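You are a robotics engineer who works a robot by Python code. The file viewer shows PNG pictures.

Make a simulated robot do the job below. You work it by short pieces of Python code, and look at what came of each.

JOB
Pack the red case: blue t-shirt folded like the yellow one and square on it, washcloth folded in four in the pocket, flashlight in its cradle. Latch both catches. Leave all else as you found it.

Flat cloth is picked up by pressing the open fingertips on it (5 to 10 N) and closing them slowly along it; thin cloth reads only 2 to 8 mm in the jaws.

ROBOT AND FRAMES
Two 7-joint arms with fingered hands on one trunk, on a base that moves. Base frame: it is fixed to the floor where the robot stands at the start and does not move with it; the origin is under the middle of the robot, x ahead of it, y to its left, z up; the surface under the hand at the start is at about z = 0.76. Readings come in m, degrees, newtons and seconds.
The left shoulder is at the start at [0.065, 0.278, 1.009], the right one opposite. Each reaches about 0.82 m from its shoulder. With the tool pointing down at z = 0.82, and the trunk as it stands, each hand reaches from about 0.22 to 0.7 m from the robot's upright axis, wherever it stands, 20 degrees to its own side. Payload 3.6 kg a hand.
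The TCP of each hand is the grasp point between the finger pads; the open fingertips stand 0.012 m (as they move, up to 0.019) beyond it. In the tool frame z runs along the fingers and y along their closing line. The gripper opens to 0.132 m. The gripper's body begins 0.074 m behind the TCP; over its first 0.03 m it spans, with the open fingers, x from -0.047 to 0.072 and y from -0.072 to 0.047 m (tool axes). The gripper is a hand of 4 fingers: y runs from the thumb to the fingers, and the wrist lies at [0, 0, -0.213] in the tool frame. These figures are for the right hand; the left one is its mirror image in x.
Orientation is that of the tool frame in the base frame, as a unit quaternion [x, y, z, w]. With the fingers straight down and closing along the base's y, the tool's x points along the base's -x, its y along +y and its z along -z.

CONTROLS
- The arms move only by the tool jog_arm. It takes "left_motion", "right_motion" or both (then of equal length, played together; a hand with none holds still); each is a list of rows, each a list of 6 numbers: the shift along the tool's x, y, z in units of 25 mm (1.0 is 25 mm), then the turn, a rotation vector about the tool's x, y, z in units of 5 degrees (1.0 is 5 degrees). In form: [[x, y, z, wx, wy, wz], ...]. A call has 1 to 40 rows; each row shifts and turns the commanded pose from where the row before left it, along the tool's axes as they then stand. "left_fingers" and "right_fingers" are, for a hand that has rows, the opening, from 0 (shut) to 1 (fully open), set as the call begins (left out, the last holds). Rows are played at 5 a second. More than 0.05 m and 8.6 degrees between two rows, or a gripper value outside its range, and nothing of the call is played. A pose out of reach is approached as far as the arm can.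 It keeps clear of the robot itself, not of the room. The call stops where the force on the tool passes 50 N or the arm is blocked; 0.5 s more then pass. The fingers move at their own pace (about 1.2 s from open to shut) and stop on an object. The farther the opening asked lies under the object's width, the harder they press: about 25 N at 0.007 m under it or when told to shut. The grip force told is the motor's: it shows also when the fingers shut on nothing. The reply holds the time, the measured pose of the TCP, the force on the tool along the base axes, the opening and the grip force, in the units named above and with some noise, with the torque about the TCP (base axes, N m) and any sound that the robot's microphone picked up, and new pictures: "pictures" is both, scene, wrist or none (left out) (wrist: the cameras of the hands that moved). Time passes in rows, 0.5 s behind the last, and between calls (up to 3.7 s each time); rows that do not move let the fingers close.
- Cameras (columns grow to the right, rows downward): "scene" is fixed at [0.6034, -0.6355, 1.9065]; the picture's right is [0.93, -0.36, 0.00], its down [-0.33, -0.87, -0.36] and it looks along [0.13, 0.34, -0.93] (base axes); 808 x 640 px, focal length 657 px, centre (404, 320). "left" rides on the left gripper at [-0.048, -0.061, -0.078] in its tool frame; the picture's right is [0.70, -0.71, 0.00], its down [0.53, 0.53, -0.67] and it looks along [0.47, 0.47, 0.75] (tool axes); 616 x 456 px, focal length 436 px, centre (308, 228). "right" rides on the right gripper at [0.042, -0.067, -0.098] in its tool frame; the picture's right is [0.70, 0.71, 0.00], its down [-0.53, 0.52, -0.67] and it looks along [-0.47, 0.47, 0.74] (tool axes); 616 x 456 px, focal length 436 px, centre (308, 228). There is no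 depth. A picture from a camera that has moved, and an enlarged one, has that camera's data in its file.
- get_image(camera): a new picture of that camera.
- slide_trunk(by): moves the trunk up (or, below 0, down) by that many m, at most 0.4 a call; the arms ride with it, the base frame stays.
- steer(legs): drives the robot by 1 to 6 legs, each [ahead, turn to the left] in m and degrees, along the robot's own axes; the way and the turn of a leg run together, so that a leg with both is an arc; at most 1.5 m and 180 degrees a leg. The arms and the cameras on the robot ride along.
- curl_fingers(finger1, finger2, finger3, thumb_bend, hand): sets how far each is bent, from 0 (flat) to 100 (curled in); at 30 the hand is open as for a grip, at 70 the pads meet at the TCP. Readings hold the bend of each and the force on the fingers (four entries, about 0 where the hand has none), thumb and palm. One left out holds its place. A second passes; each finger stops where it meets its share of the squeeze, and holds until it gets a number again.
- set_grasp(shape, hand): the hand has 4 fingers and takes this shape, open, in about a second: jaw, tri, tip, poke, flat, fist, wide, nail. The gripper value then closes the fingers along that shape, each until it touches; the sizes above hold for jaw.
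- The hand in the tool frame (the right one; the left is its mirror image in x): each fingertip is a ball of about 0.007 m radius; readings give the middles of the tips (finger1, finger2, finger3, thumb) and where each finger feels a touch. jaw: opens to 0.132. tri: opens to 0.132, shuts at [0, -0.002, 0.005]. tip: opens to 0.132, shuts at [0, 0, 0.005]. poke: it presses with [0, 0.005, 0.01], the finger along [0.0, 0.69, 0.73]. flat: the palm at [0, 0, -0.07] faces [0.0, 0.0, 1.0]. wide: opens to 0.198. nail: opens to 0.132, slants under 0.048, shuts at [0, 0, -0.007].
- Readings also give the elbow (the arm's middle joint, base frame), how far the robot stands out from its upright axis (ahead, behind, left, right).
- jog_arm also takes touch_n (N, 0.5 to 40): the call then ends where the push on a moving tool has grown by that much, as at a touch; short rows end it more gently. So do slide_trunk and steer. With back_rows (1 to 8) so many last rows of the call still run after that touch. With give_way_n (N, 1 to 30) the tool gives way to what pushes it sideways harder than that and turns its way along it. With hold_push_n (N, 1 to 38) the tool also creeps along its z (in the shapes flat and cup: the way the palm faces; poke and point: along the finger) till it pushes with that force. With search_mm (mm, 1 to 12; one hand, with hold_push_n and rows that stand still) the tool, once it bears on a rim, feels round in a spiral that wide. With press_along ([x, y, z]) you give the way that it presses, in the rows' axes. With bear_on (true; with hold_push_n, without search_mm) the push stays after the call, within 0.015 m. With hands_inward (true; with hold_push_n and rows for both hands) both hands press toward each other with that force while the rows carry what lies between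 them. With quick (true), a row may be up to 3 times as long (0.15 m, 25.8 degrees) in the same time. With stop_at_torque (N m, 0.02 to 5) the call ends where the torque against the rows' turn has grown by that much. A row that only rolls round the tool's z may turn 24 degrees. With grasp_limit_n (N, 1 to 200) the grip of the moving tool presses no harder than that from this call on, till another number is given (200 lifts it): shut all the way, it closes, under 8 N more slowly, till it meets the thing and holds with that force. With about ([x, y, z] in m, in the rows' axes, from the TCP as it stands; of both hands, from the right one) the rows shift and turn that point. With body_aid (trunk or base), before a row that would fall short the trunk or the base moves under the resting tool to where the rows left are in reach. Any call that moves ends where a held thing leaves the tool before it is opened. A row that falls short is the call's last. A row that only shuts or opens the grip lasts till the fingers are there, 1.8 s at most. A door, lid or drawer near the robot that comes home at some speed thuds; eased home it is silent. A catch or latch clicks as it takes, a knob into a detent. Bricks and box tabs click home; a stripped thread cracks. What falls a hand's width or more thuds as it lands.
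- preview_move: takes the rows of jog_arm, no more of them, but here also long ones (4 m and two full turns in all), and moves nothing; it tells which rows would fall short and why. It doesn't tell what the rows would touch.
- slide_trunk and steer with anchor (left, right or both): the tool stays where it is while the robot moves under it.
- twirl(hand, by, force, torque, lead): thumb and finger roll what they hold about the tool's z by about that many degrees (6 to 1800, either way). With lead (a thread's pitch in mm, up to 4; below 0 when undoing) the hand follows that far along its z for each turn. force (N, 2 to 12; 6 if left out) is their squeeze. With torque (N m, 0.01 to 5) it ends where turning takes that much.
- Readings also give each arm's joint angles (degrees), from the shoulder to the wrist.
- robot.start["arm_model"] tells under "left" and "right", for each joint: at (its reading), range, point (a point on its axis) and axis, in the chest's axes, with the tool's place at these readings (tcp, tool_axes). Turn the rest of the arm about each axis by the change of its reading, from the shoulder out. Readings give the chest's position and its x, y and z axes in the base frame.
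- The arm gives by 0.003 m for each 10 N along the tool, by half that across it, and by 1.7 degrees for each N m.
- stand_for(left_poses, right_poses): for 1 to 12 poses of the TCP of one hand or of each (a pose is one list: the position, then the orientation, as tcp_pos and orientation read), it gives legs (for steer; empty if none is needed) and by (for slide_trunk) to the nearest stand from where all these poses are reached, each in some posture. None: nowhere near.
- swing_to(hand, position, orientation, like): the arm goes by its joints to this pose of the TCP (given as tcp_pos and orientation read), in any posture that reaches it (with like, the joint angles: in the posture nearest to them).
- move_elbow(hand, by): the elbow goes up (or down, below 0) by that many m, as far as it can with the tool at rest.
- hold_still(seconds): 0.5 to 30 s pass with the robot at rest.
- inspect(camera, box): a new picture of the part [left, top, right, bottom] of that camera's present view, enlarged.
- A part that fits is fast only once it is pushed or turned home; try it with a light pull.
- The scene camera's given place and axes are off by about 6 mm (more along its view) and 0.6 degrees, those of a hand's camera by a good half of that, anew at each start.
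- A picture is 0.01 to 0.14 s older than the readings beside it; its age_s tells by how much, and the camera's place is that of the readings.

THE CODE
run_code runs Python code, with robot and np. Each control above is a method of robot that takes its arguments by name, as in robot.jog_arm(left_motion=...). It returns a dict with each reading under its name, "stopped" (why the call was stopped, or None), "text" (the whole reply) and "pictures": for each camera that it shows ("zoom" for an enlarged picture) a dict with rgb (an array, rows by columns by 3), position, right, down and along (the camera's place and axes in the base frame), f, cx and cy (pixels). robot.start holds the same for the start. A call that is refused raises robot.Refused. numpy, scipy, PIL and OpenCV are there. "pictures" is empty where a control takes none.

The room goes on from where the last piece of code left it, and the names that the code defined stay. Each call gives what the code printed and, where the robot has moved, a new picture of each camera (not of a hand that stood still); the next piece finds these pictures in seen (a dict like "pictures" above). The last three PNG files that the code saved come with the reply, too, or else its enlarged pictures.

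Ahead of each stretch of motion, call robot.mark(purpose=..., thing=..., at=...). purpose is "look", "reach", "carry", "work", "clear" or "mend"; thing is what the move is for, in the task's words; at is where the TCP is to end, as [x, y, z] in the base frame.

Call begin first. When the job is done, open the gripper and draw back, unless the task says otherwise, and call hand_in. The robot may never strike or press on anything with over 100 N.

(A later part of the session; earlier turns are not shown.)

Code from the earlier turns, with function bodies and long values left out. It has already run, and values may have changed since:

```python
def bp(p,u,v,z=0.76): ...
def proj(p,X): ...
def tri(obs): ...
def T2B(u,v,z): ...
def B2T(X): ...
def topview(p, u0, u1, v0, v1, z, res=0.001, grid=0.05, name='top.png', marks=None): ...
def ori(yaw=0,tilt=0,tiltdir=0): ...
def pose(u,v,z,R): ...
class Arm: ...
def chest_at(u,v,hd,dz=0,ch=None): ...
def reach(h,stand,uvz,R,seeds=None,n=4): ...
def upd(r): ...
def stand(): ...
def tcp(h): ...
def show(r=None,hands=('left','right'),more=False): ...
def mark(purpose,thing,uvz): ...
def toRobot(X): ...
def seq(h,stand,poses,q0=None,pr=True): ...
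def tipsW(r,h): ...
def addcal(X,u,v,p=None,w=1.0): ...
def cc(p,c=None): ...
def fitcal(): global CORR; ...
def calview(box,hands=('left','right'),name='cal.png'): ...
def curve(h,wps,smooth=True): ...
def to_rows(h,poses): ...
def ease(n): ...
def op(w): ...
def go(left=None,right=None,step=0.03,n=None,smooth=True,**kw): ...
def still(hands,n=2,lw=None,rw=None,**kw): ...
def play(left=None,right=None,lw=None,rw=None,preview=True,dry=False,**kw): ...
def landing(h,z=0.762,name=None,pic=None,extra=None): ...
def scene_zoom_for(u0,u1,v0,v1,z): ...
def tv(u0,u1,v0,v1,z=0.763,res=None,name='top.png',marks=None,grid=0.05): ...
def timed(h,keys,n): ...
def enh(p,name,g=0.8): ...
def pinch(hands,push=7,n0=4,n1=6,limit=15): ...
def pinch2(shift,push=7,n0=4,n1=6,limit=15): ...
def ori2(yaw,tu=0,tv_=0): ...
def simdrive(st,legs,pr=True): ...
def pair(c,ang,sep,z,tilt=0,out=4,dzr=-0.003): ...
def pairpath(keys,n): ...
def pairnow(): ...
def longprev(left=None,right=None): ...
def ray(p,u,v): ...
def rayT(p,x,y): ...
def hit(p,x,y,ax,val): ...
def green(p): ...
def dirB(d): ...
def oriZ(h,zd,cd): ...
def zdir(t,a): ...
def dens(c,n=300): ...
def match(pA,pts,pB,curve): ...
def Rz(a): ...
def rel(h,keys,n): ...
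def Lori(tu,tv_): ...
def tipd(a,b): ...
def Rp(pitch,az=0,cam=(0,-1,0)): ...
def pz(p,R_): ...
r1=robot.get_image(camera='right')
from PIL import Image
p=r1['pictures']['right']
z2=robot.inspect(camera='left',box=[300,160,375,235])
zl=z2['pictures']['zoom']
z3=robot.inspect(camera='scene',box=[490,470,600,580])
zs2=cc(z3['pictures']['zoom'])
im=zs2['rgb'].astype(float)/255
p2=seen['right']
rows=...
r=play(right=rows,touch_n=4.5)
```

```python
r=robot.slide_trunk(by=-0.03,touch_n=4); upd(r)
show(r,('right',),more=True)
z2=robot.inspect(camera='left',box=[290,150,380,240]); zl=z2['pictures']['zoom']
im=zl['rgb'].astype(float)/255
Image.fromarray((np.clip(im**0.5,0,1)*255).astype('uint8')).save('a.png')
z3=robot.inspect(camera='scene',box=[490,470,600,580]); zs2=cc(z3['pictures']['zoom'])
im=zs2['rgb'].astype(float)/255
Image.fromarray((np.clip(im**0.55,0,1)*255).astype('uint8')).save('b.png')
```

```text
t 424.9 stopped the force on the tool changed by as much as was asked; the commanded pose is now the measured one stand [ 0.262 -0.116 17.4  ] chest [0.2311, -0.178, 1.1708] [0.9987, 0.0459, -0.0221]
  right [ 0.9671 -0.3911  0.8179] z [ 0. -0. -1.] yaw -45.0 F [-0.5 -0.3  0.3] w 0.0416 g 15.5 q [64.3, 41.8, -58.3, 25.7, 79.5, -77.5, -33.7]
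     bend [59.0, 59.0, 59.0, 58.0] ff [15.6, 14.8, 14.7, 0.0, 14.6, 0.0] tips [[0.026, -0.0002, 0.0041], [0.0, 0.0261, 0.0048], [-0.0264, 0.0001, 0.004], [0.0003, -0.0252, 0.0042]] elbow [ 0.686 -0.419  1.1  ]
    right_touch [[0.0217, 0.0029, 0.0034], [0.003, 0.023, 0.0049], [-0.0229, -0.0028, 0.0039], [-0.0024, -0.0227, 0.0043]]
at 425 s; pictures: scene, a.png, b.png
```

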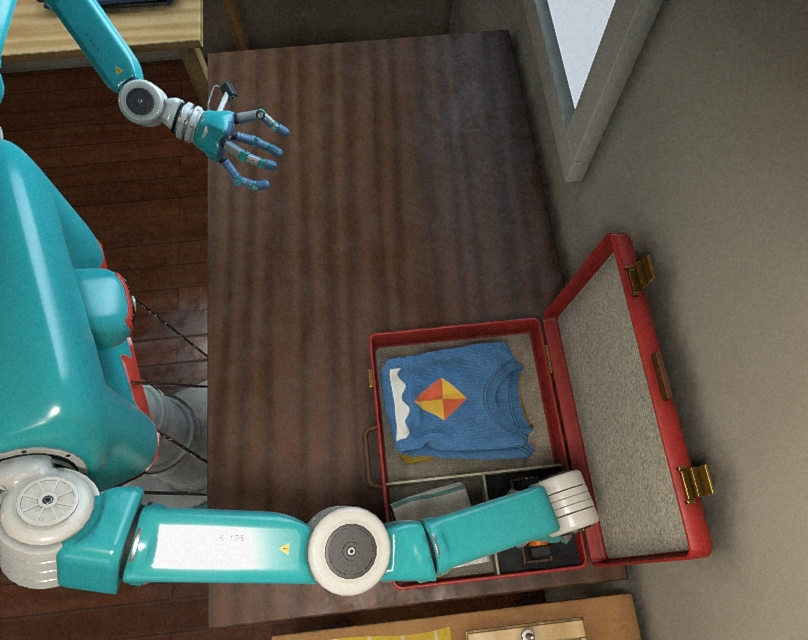

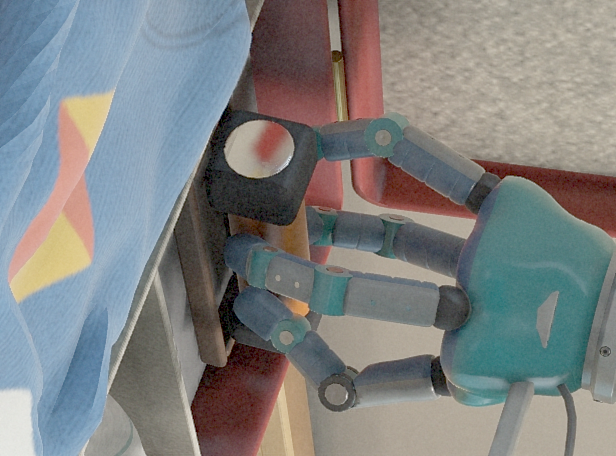

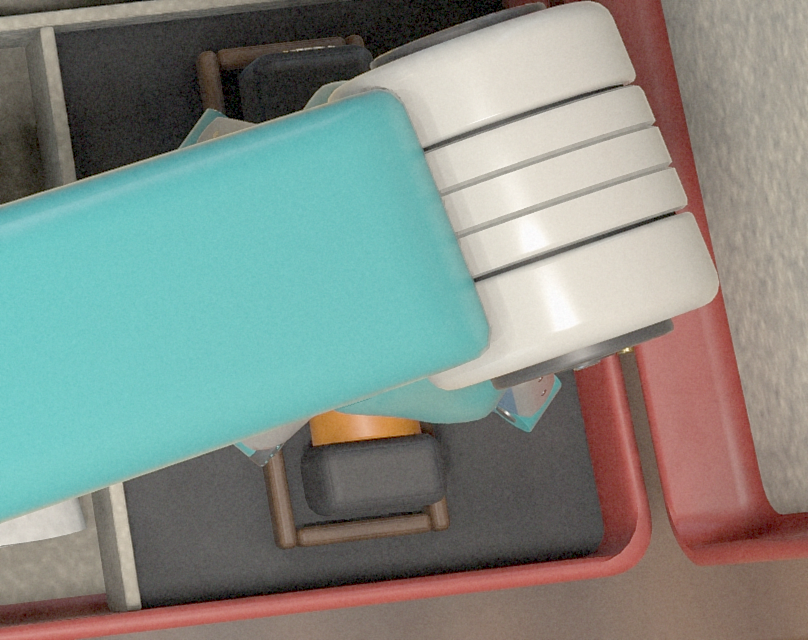

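```python
print({k:r[k] for k in ('right_contact_force','right_torque')})
print([k for k in r1.keys()])
print({k:r1.get(k) for k in ('right_contact_force','right_torque')})
def zoom(cam,box,name,g=0.55,big=None):
    zz=robot.inspect(camera=cam,box=box)['pictures']['zoom']
    if cam=='scene': zz=cc(zz)
    im=Image.fromarray((np.clip((zz['rgb'].astype(float)/255)**g,0,1)*255).astype('uint8'))
    if big: im=im.resize((int(im.width*big),int(im.height*big)),Image.LANCZOS)
    im.save(name); return zz
za=zoom('right',[100,40,260,200],'a.png',0.45,1.6)
zb=zoom('right',[456,40,616,300],'b.png',0.45,1.6)
zc=zoom('left',[310,170,345,205],'c.png',0.4,1.6)
```

```text
{'right_contact_force': [-0.6, -0.2, 0.3], 'right_torque': [0.06, -0.06, -0.01]}
['stopped', 'text', 'taken', 'pictures']
{'right_contact_force': None, 'right_torque': None}
at 425 s; pictures: a.png, b.png, c.png
```

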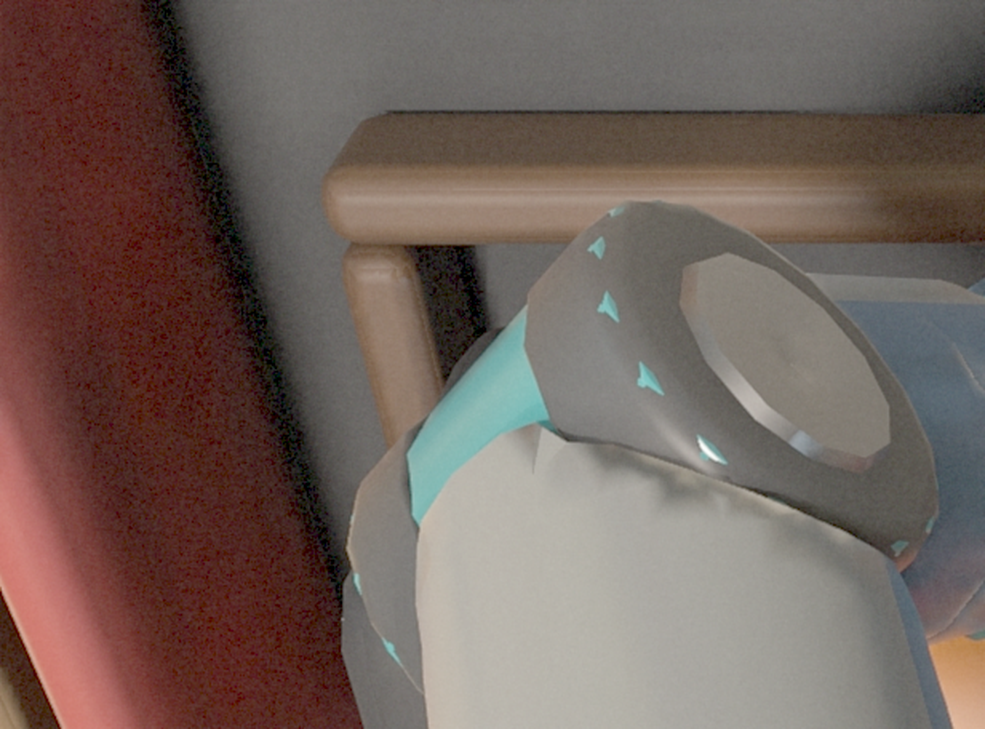

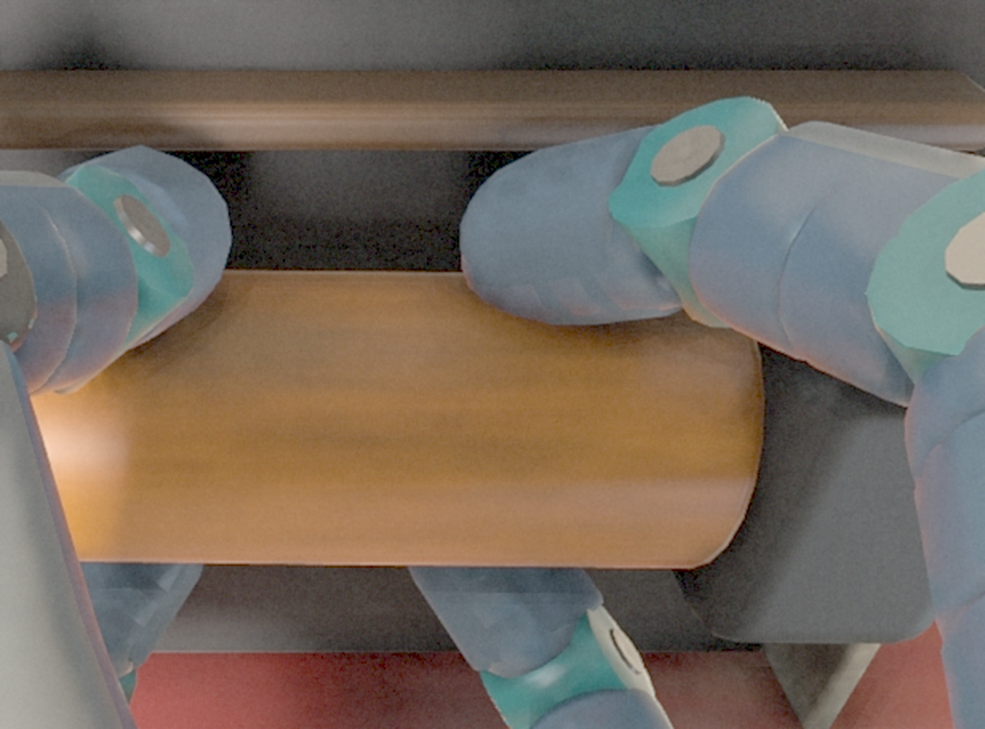

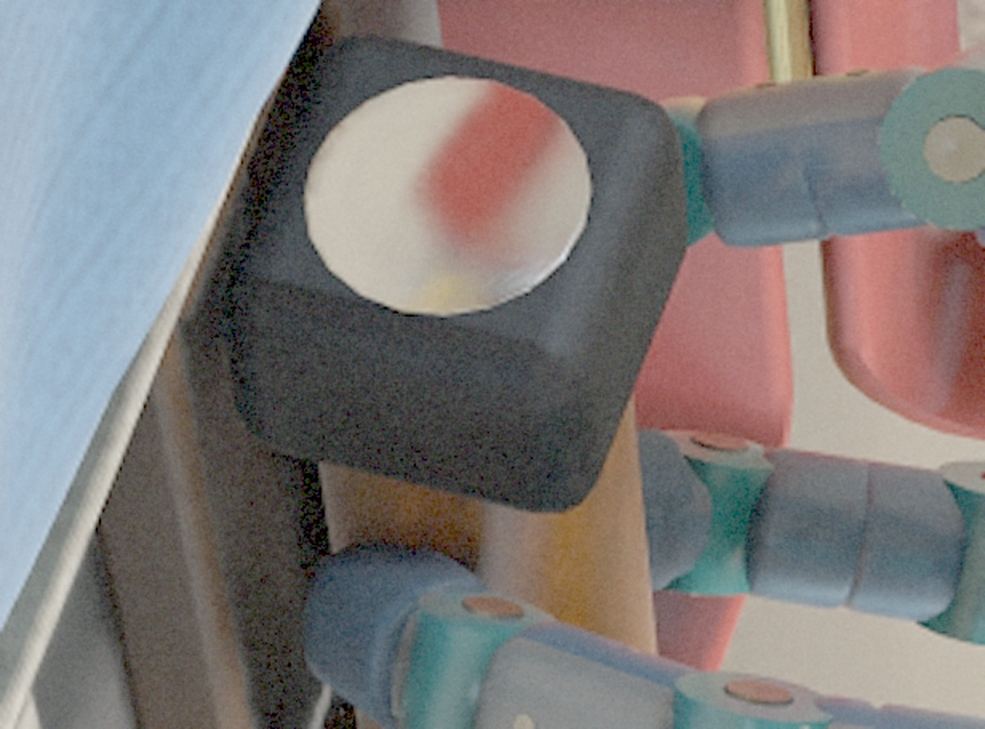

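```python
za=zoom('scene',[520,530,565,570],'a.png',0.5,1.4)
zb=zoom('scene',[505,465,550,505],'b.png',0.5,1.4)
print(za['f'],zb['f'],B2T(np.array(za['position'])))
```

```text
10517.5 10517.5 [ 0.7479 -0.4612  1.9062]
at 425 s; pictures: a.png, b.png
```

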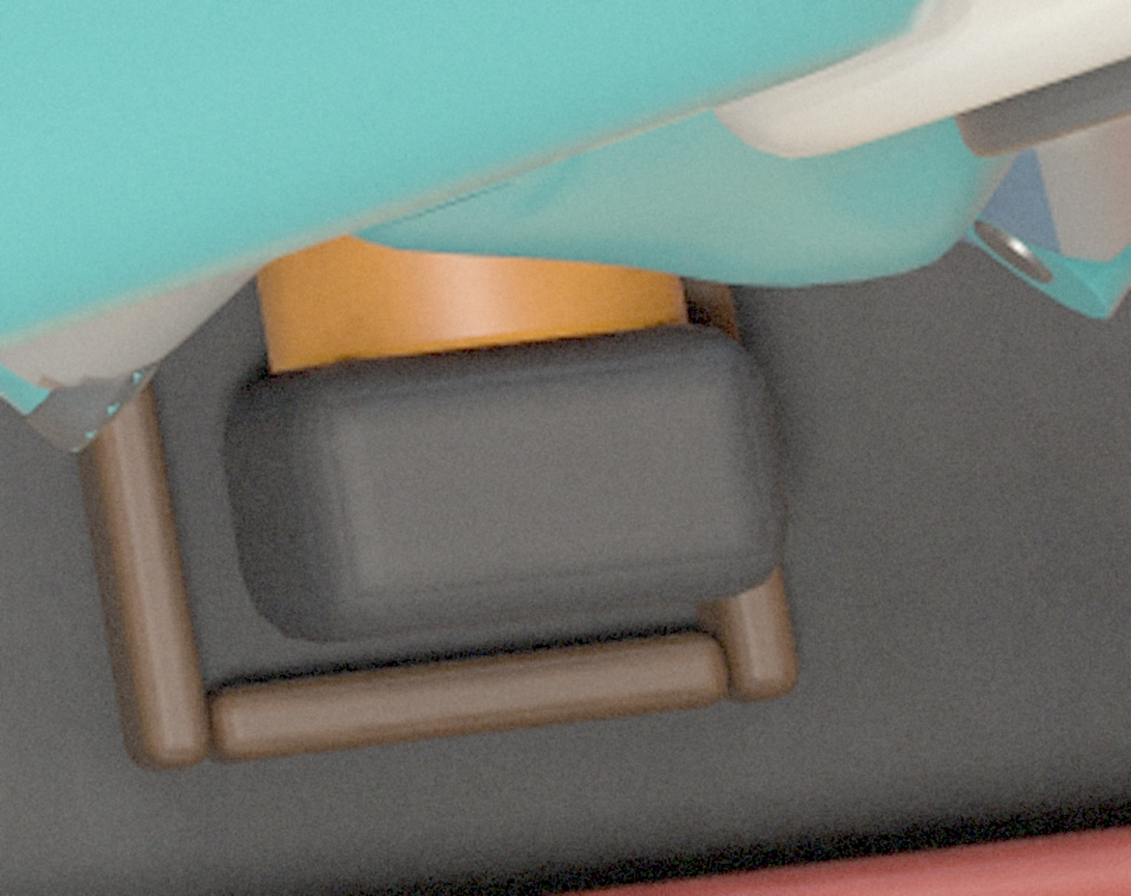

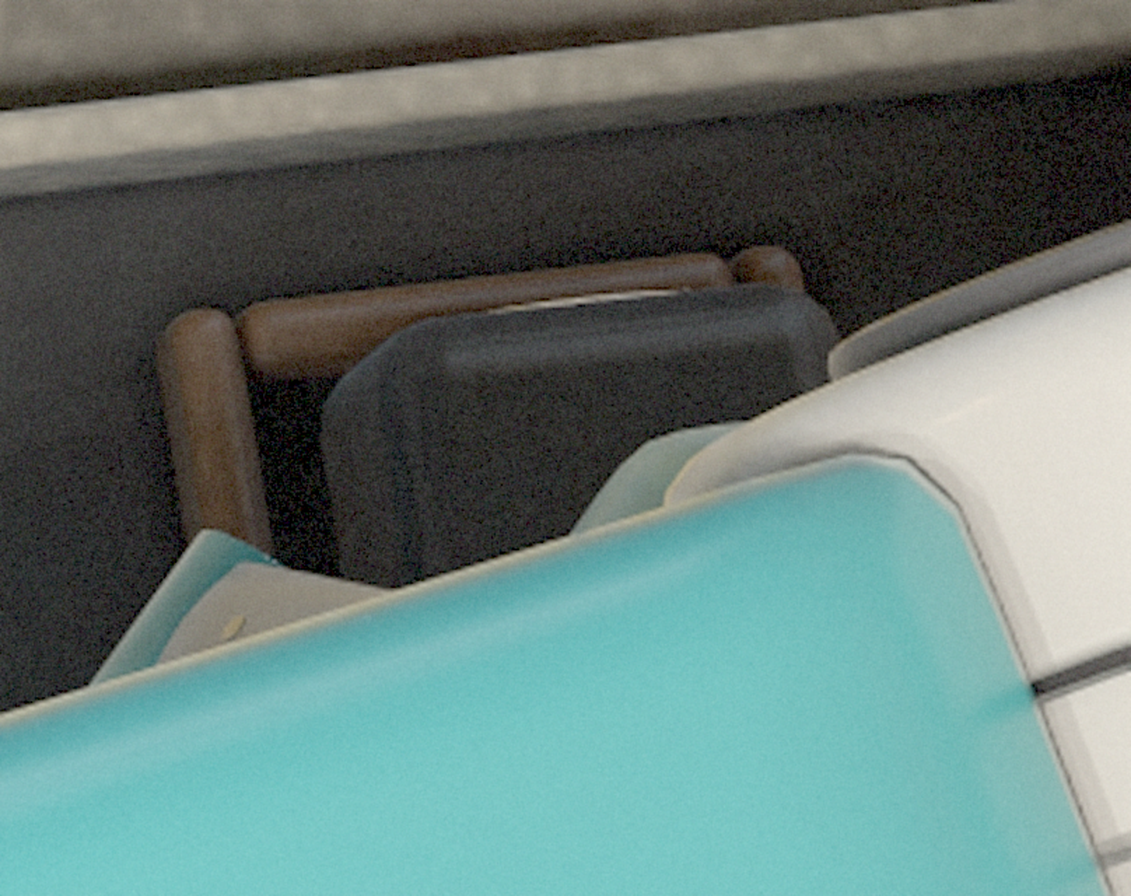

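```python
H=lambda P,x,y,zz:np.round(hit(P,x/1.4,y/1.4,2,zz),4)
print('-v end: near rail inner',H(za,180,530,0.795),'far rail inner',H(za,722,640,0.795),'end rail inner',H(za,480,662,0.795))
print(' cap near (bottom, z .801)',H(za,230,520,0.801),' far (top z .826)',H(za,783,470,0.826),' end',H(za,500,624,0.812))
print(' body',H(za,266,340,0.8135),H(za,686,300,0.8135))
print('+v end: near rail inner',H(zb,260,480,0.795),'far rail inner',H(zb,733,275,0.795),'end rail inner',H(zb,300,376,0.795))
print(' head near',H(zb,327,470,0.801),' far',H(zb,836,340,0.826),' end top',H(zb,720,287,0.826),' lens',H(zb,590,296,0.824))
```

```text
-v end: near rail inner [ 0.9497 -0.445   0.795 ] far rail inner [ 0.9866 -0.4566  0.795 ] end rail inner [ 0.9693 -0.4561  0.795 ]
 cap near (bottom, z .801) [ 0.9522 -0.4449  0.801 ]  far (top z .826) [ 0.9863 -0.4463  0.826 ]  end [ 0.9677 -0.4539  0.812 ]
 body [ 0.9546 -0.4336  0.8135] [ 0.9845 -0.4342  0.8135]
+v end: near rail inner [ 0.9496 -0.3396  0.795 ] far rail inner [ 0.9871 -0.3288  0.795 ] end rail inner [ 0.9539 -0.3325  0.795 ]
 head near [ 0.9536 -0.3401  0.801 ]  far [ 0.987  -0.3378  0.826 ]  end top [ 0.9793 -0.3332  0.826 ]  lens [ 0.9703 -0.3326  0.824 ]
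at 425 s; pictures: none, as the robot has not moved
```

```python
rows=[(np.array([0.9655,-0.3919,zz]),ori(-44.5)) for zz in (0.819,0.8185,0.816,0.813,0.810,0.807,0.804,0.801)]
r=play(right=rows,touch_n=4)
show(r,('right',),more=True); print(r['right_torque'])
za=zoom('scene',[495,468,595,572],'a.png',0.5)
zl=zoom('left',[300,160,375,235],'b.png',0.5)
```

```text
t 426.8 stopped stopped in row 7 (right hand): the force on the tool changed by as much as was asked; the commanded pose now lies on the row's line, as far along as the tool got stand [ 0.262 -0.116 17.4  ] chest [0.2313, -0.1782, 1.1708] [0.9987, 0.046, -0.0223]
  right [ 0.9656 -0.3917  0.8109] z [ 0.  0. -1.] yaw -44.5 F [-0.2  0.   1.2] w 0.0416 g 14.4 q [63.7, 41.4, -57.9, 25.2, 79.3, -76.9, -34.4]
     bend [60.0, 59.0, 59.0, 58.0] ff [18.0, 15.4, 15.4, 0.0, 14.4, 0.0] tips [[0.026, -0.0002, 0.0041], [0.0, 0.0261, 0.0048], [-0.0264, 0.0001, 0.004], [0.0003, -0.0252, 0.0042]] elbow [ 0.685 -0.418  1.096]
    right_touch [[0.0215, 0.001, 0.0052], [0.0031, 0.0224, 0.0041], [-0.0236, -0.0031, 0.0044], [-0.0031, -0.0235, 0.0044]]
    right joints allow a turn about the tool's z of [210.0, -130.0]
    stopped in row 7 (right hand) the force on the tool changed by as much as was asked; the commanded pose now lies on the row's line, as far along as the tool got
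[0.03, -0.02, 0.0]
at 427 s; pictures: scene, right, a.png, b.png
```

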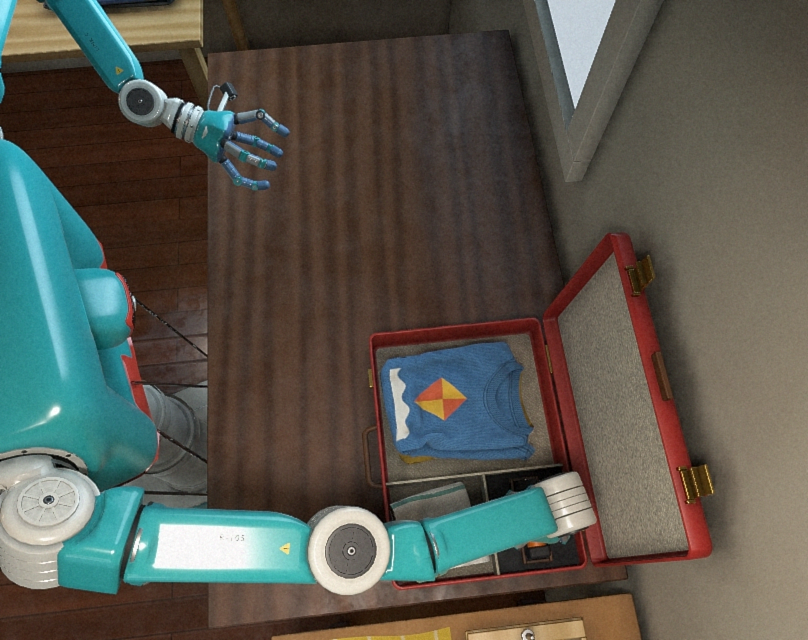

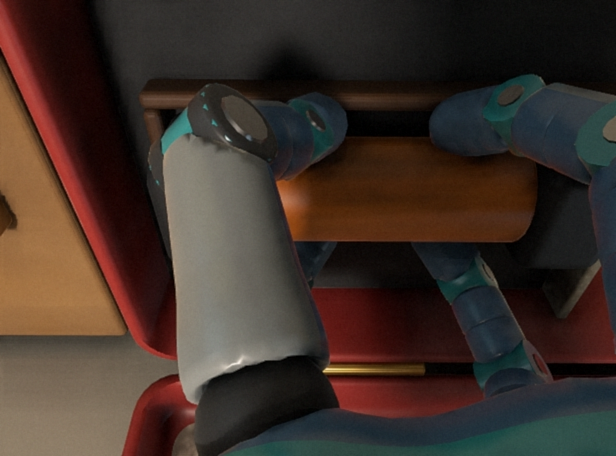

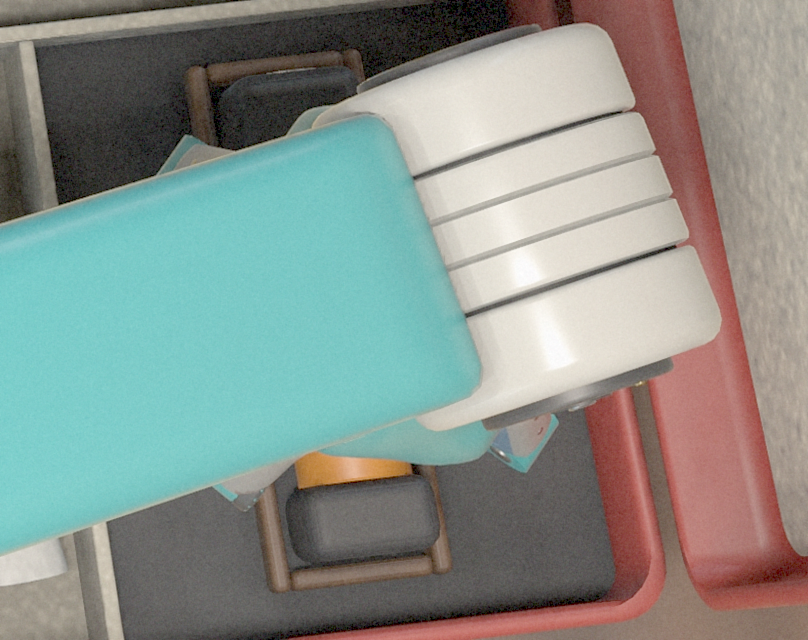

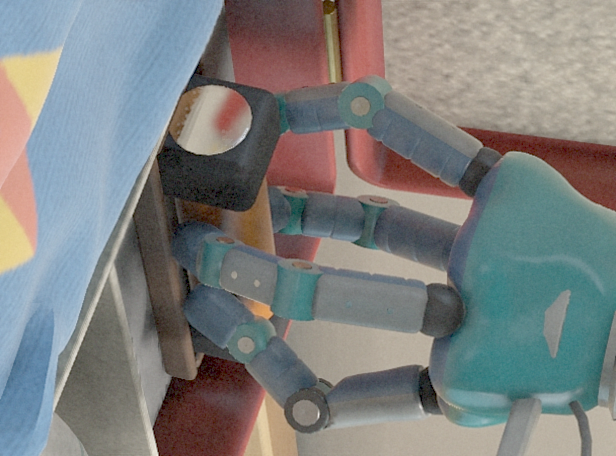

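```python
import inspect as _i
HU,HZ=1.043,0.826
def lidpt(phi,rr,n,v=-0.265):
    f=np.radians(phi)
    return np.array([HU-rr*np.cos(f)+n*np.sin(f),v,HZ+rr*np.sin(f)+n*np.cos(f)])
def RP(p): return ori2(-45,90-p,0)
def Tdir(R,k):
    M=R.as_matrix()[:,k]; return np.round(B2T(M)-B2T(np.zeros(3)),3)
print('z',Tdir(RP(50),2),'x',Tdir(RP(50),0),'y',Tdir(RP(50),1))
pre=lidpt(95,0.31,-0.06)
print(pre)
keys=[(np.array([0.9656,-0.3917,0.87]),ori(-44.5)),(np.array([0.96,-0.35,0.97]),RP(75)),(pre,RP(50)),(lidpt(95,0.31,0.014),RP(50)),(lidpt(95,0.288,0.014),RP(50))]
for phi,p_ in [(85,52),(70,52),(55,50),(40,46),(25,42),(12,38),(5,36)]:
    keys.append((lidpt(phi,0.285,0.016),RP(p_)))
keys.append((lidpt(0,0.30,0.03),RP(36)))
keys.append((lidpt(0,0.34,0.06),RP(40)))
pv=longprev(right=keys); print(pv if not isinstance(pv,dict) else pv['text'])
am=robot.start['arm_model']['right']; print(am if isinstance(am,dict) and len(str(am))<2500 else str(am)[:2500])
```

```text
z [ 0.643 -0.    -0.766] x [-0.542  0.707 -0.455] y [0.542 0.707 0.455]
[ 1.0102 -0.265   1.14  ]
every row is in reach

None
{'at': [101.6, 42.84, -51.19, 88.32, 101.95, -115.16, -18.2], 'range': [[-66.0, 170.0], [-23.0, 147.0], [-147.0, 147.0], [2.0, 144.0], [-164.0, 164.0], [-115.0, 115.0], [-172.0, 172.0]], 'point': [[0.0188, -0.2146, 0.0014], [0.0385, -0.2755, 0.0245], [0.1211, -0.3092, 0.0528], [0.3199, -0.3624, 0.1317], [0.3666, -0.2942, 0.1818], [0.4116, -0.1255, 0.2705], [0.4178, -0.1256, 0.2158]], 'axis': [[-0.0003, -0.9553, 0.2955], [0.2021, -0.2895, -0.9356], [0.8827, -0.36, 0.302], [-0.4234, -0.3304, 0.8436], [0.2297, 0.8616, 0.4527], [0.945, -0.3086, 0.108], [0.113, -0.0016, -0.9936]], 'slides': [False, False, False, False, False, False, False], 'tcp': [0.4356, -0.1258, 0.0589], 'tool_axes': [[-0.9936, -0.0039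, -0.113], [-0.0037, 1.0, -0.002], [0.113, -0.0016, -0.9936]]}
at 427 s; pictures: scene
```

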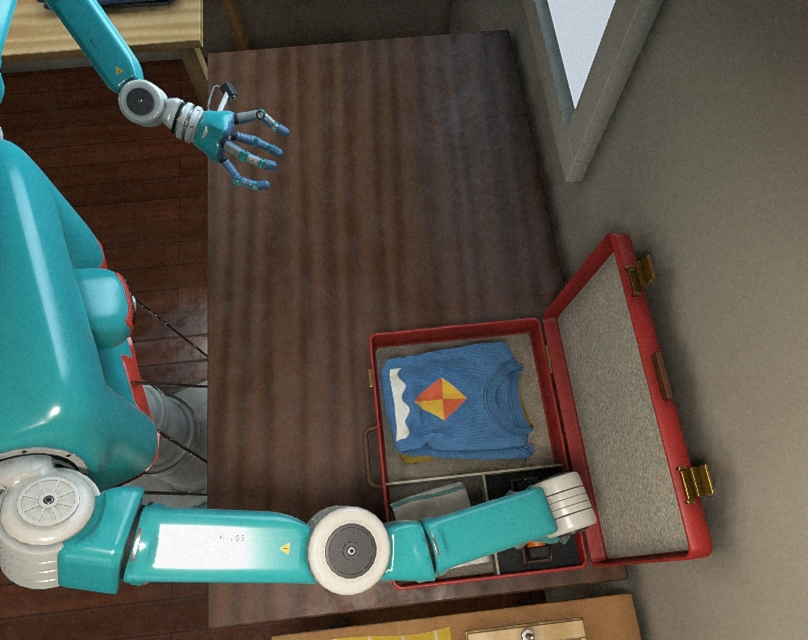

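```python
mark('clear','flashlight',(0.963,-0.388,0.885))
rows=[(np.array([0.9656,-0.3917,zz]),ori(-44.5)) for zz in (0.8115,0.813,0.820,0.840,0.865)]+[(np.array([0.963,-0.388,0.885]),ori(-45))]
r=play(right=rows,rw=0.088)
show(r,('right',),more=True)
za=zoom('scene',[495,468,595,572],'a.png',0.5)
zl=zoom('left',[295,155,385,245],'b.png',0.5)
```

```text
t 429.4 stopped None stand [ 0.262 -0.116 17.4  ] chest [0.2312, -0.1782, 1.1708] [0.9987, 0.0461, -0.0222]
  right [ 0.9628 -0.388   0.8848] z [ 0. -0. -1.] yaw -45.0 F [-0.1 -0.1  0. ] w 0.0892 g 0.1 q [65.3, 50.8, -55.9, 42.9, 78.9, -85.4, -24.7]
     bend [43.0, 43.0, 43.0, 43.0] ff [0.0, 0.0, 0.0, 0.0, 0.0, 0.0] tips [[0.0511, 0.0005, 0.0047], [0.0003, 0.0517, 0.0055], [-0.0516, 0.0001, 0.005], [-0.0003, -0.0504, 0.0055]] elbow [ 0.682 -0.46   1.127]
    right joints allow a turn about the tool's z of [200.0, -140.0]
at 429 s; pictures: scene, right, a.png, b.png
```

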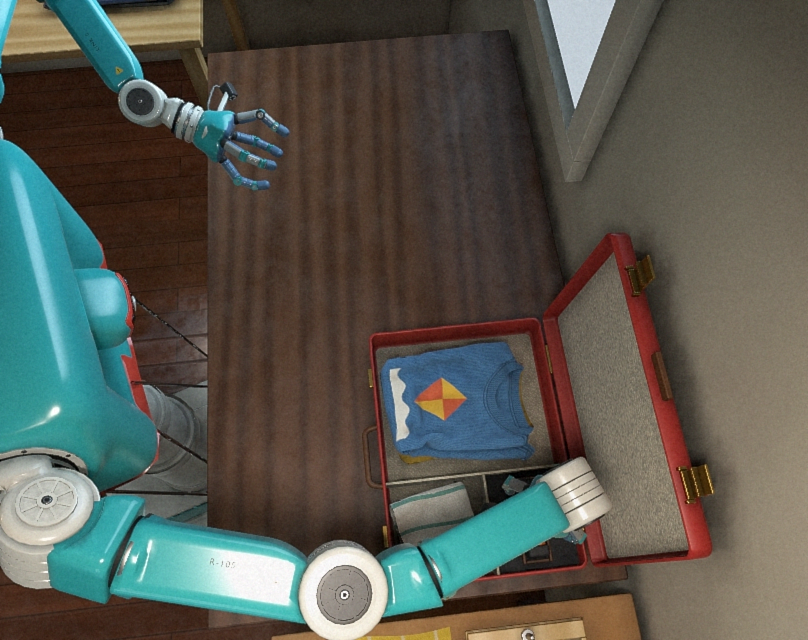

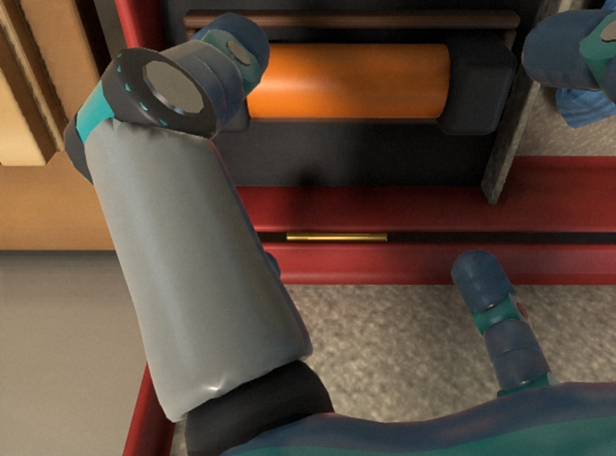

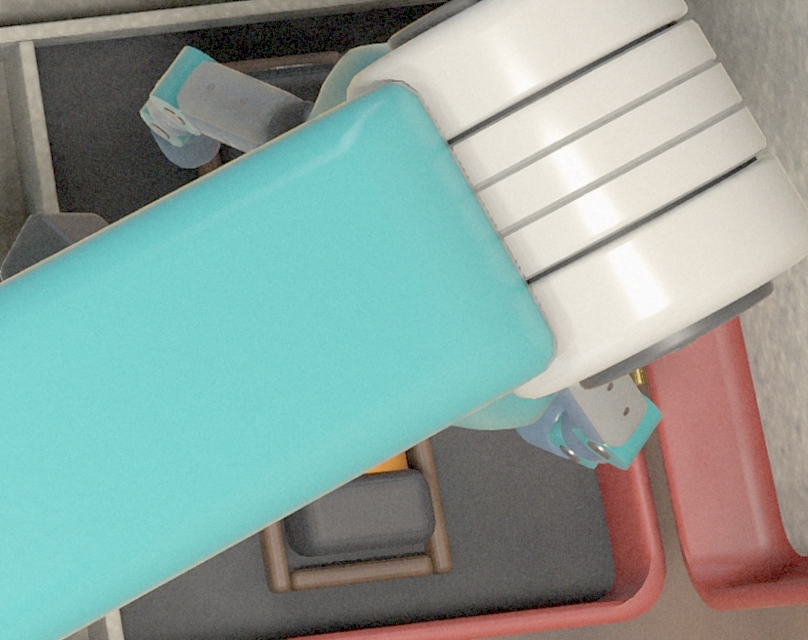

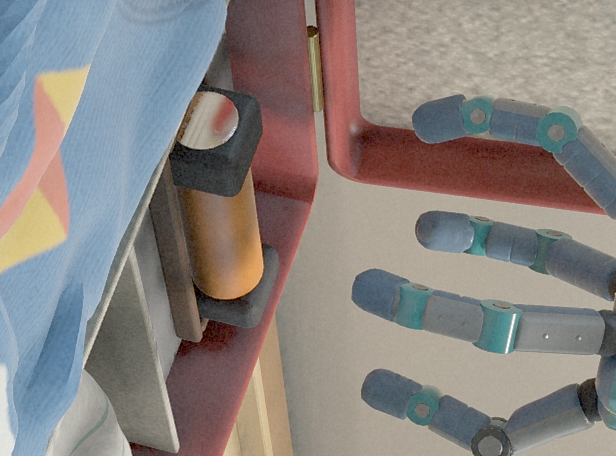

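```python
za=zoom('scene',[360,310,590,500],'a.png',0.8,1.4)
zl=zoom('left',[200,40,380,320],'b.png',0.7,1.8)
```

```text
at 429 s; pictures: a.png, b.png
```

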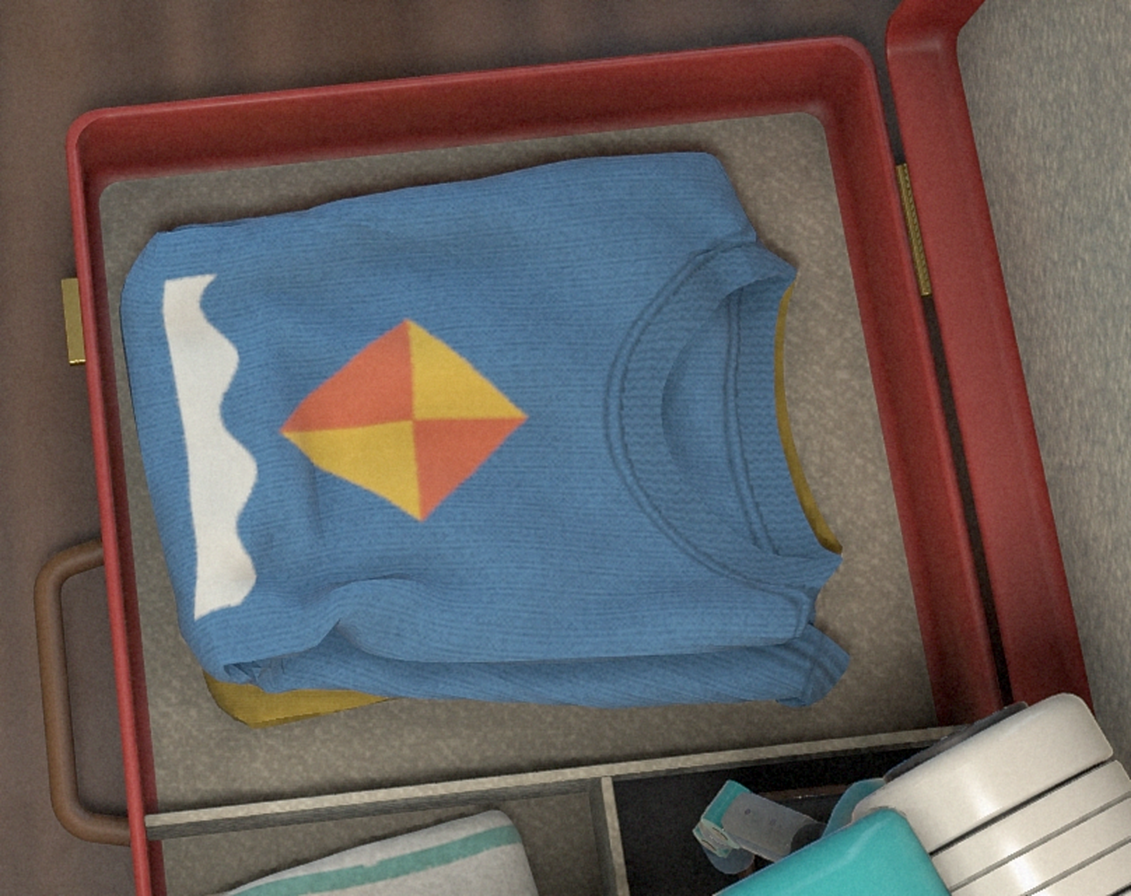

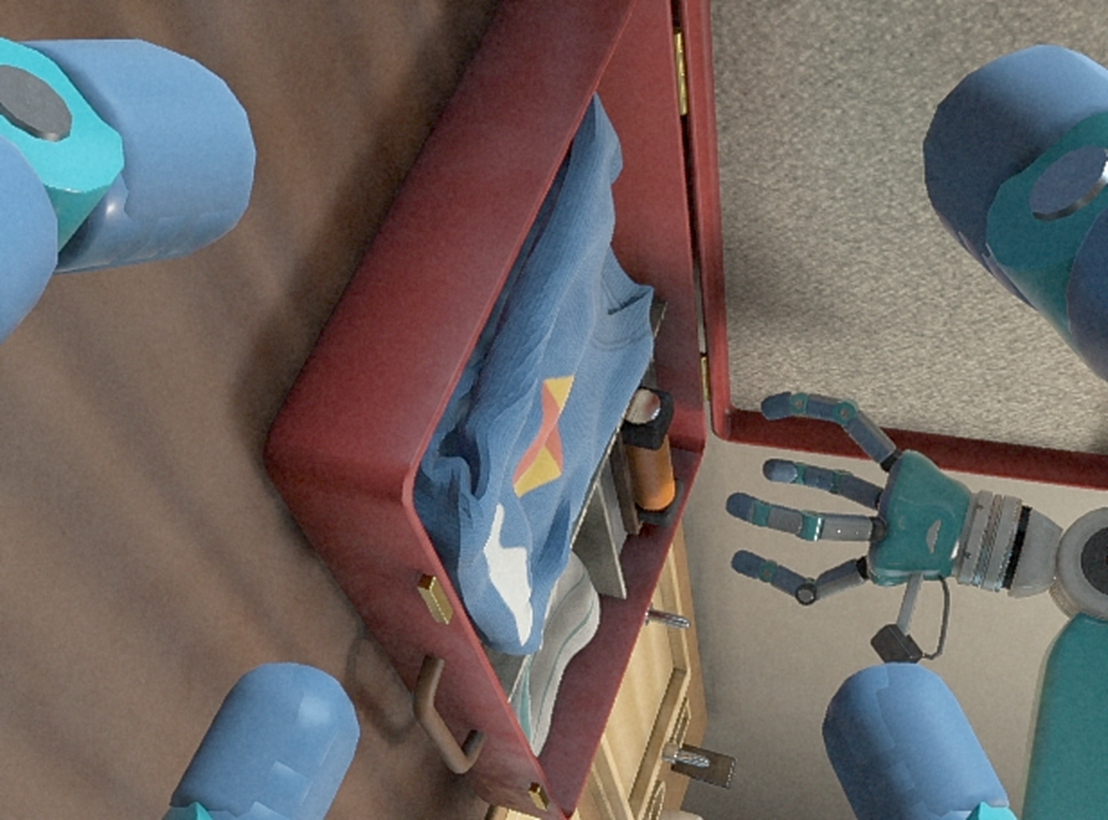

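```python
pre=lidpt(95,0.312,-0.055)
mark('reach','lid of the red case',lidpt(95,0.288,0.014))
rows=timed('right',[(0.4,np.array([0.962,-0.352,0.975]),RP(76)),(0.75,np.array([0.985,-0.292,1.085]),RP(59)),(1.0,pre,RP(50))],11)
r=play(right=rows)
show(r,('right',),more=True)
print(np.round([B2T(t) for t in tipsW(r,'right')],4))
zl=zoom('left',[400,60,616,320],'b.png',0.7,1.8)
za=zoom('scene',[380,450,610,600],'a.png',0.6,1.2)
```

```text
t 432.0 stopped None stand [ 0.262 -0.116 17.4  ] chest [0.2313, -0.178, 1.1691] [0.9987, 0.0461, -0.0229]
  right [ 1.0173 -0.2661  1.1423] z [ 0.64  0.   -0.77] yaw -37.5 F [ 0.2 -0.   0.6] w 0.0892 g 0.1 q [82.5, 57.2, -53.8, 73.6, 59.2, -81.7, 3.5]
     bend [43.0, 43.0, 43.0, 43.0] ff [0.1, 0.0, 0.0, 0.0, 0.0, 0.0] tips [[0.0511, 0.0005, 0.0047], [0.0003, 0.0517, 0.0055], [-0.0516, 0.0001, 0.005], [-0.0003, -0.0504, 0.0055]] elbow [ 0.686 -0.462  1.219]
    right joints allow a turn about the tool's z of [230.0, -180.0]
[[ 0.9928 -0.2296  1.1158]
 [ 1.0488 -0.2293  1.1613]
 [ 1.0486 -0.3025  1.1618]
 [ 0.9936 -0.3019  1.1154]]
at 432 s; pictures: scene, right, b.png, a.png
```

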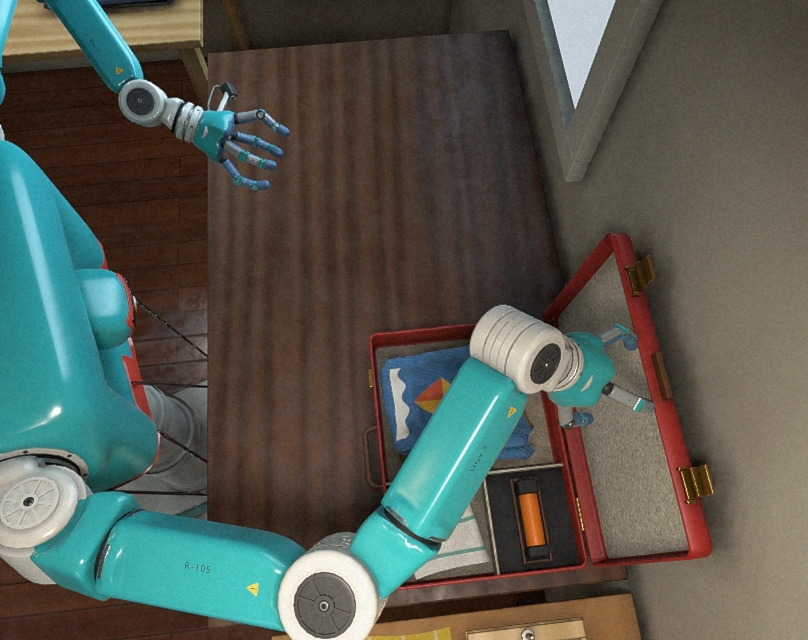

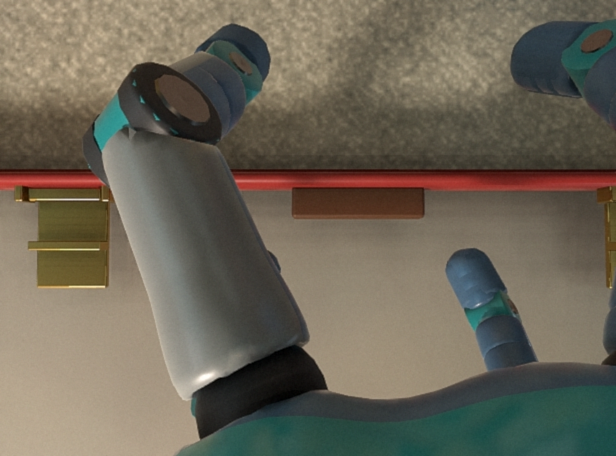

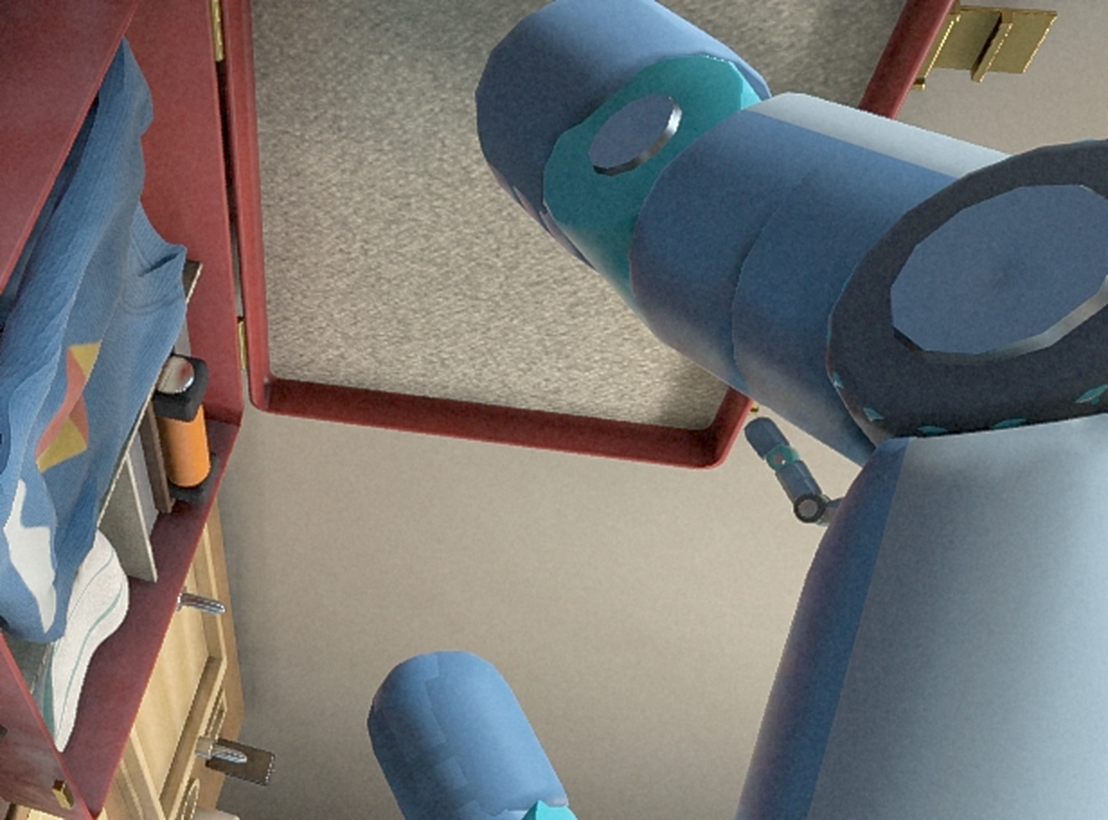

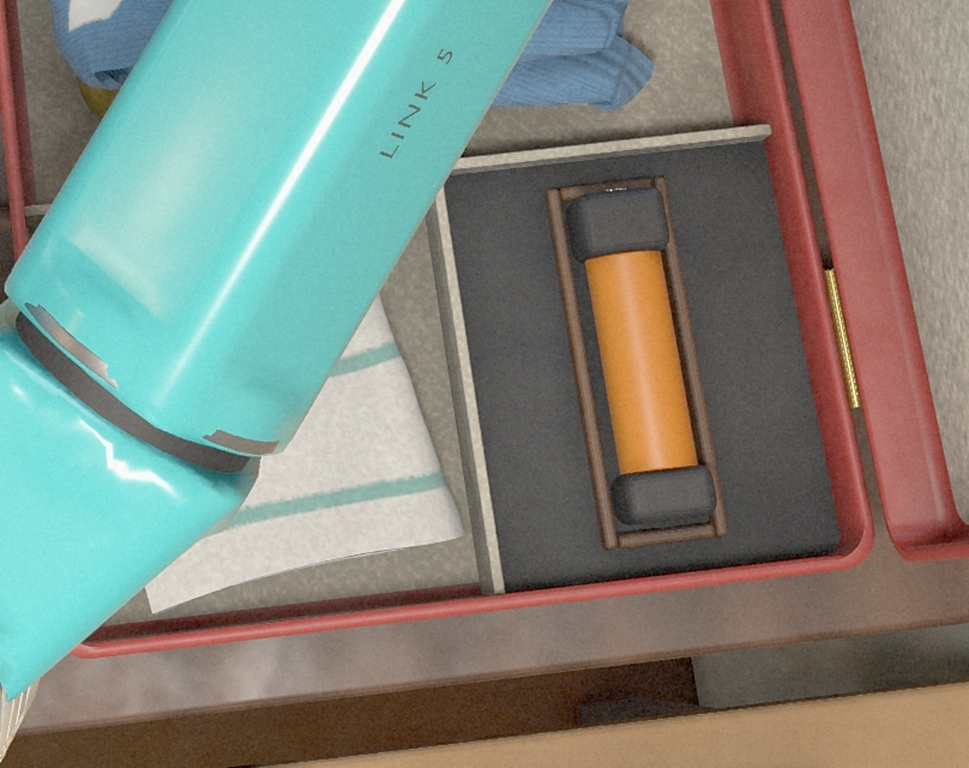

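```python
pR=seen['right']
za=zoom('scene',[620,330,740,520],'a.png',0.7,1.5)
zb=zoom('right',[0,160,140,300],'b.png',0.7,1.5)
print('cam',B2T(np.array(pR['position'])))
for nm,(x,y),uu in [('rim out',(358,188),1.072),('rim in',(358,171),1.072),('tab L',(292,218),1.09),('tab R',(424,218),1.09),('hasp tipL',(37,288),1.09),('hasp tipR',(108,288),1.09),('hasp2',(609,288),1.09)]:
    print(nm,np.round(hit(pR,x,y,0,uu),4))
```

```text
cam [ 0.8969 -0.2871  1.1677]
rim out [ 1.072  -0.2669  1.1256]
rim in [ 1.072  -0.2667  1.1184]
tab L [ 1.09   -0.2947  1.135 ]
tab R [ 1.09   -0.2354  1.1352]
hasp tipL [ 1.09   -0.4065  1.1659]
hasp tipR [ 1.09   -0.3753  1.166 ]
hasp2 [ 1.09   -0.1558  1.1664]
at 432 s; pictures: a.png, b.png
```

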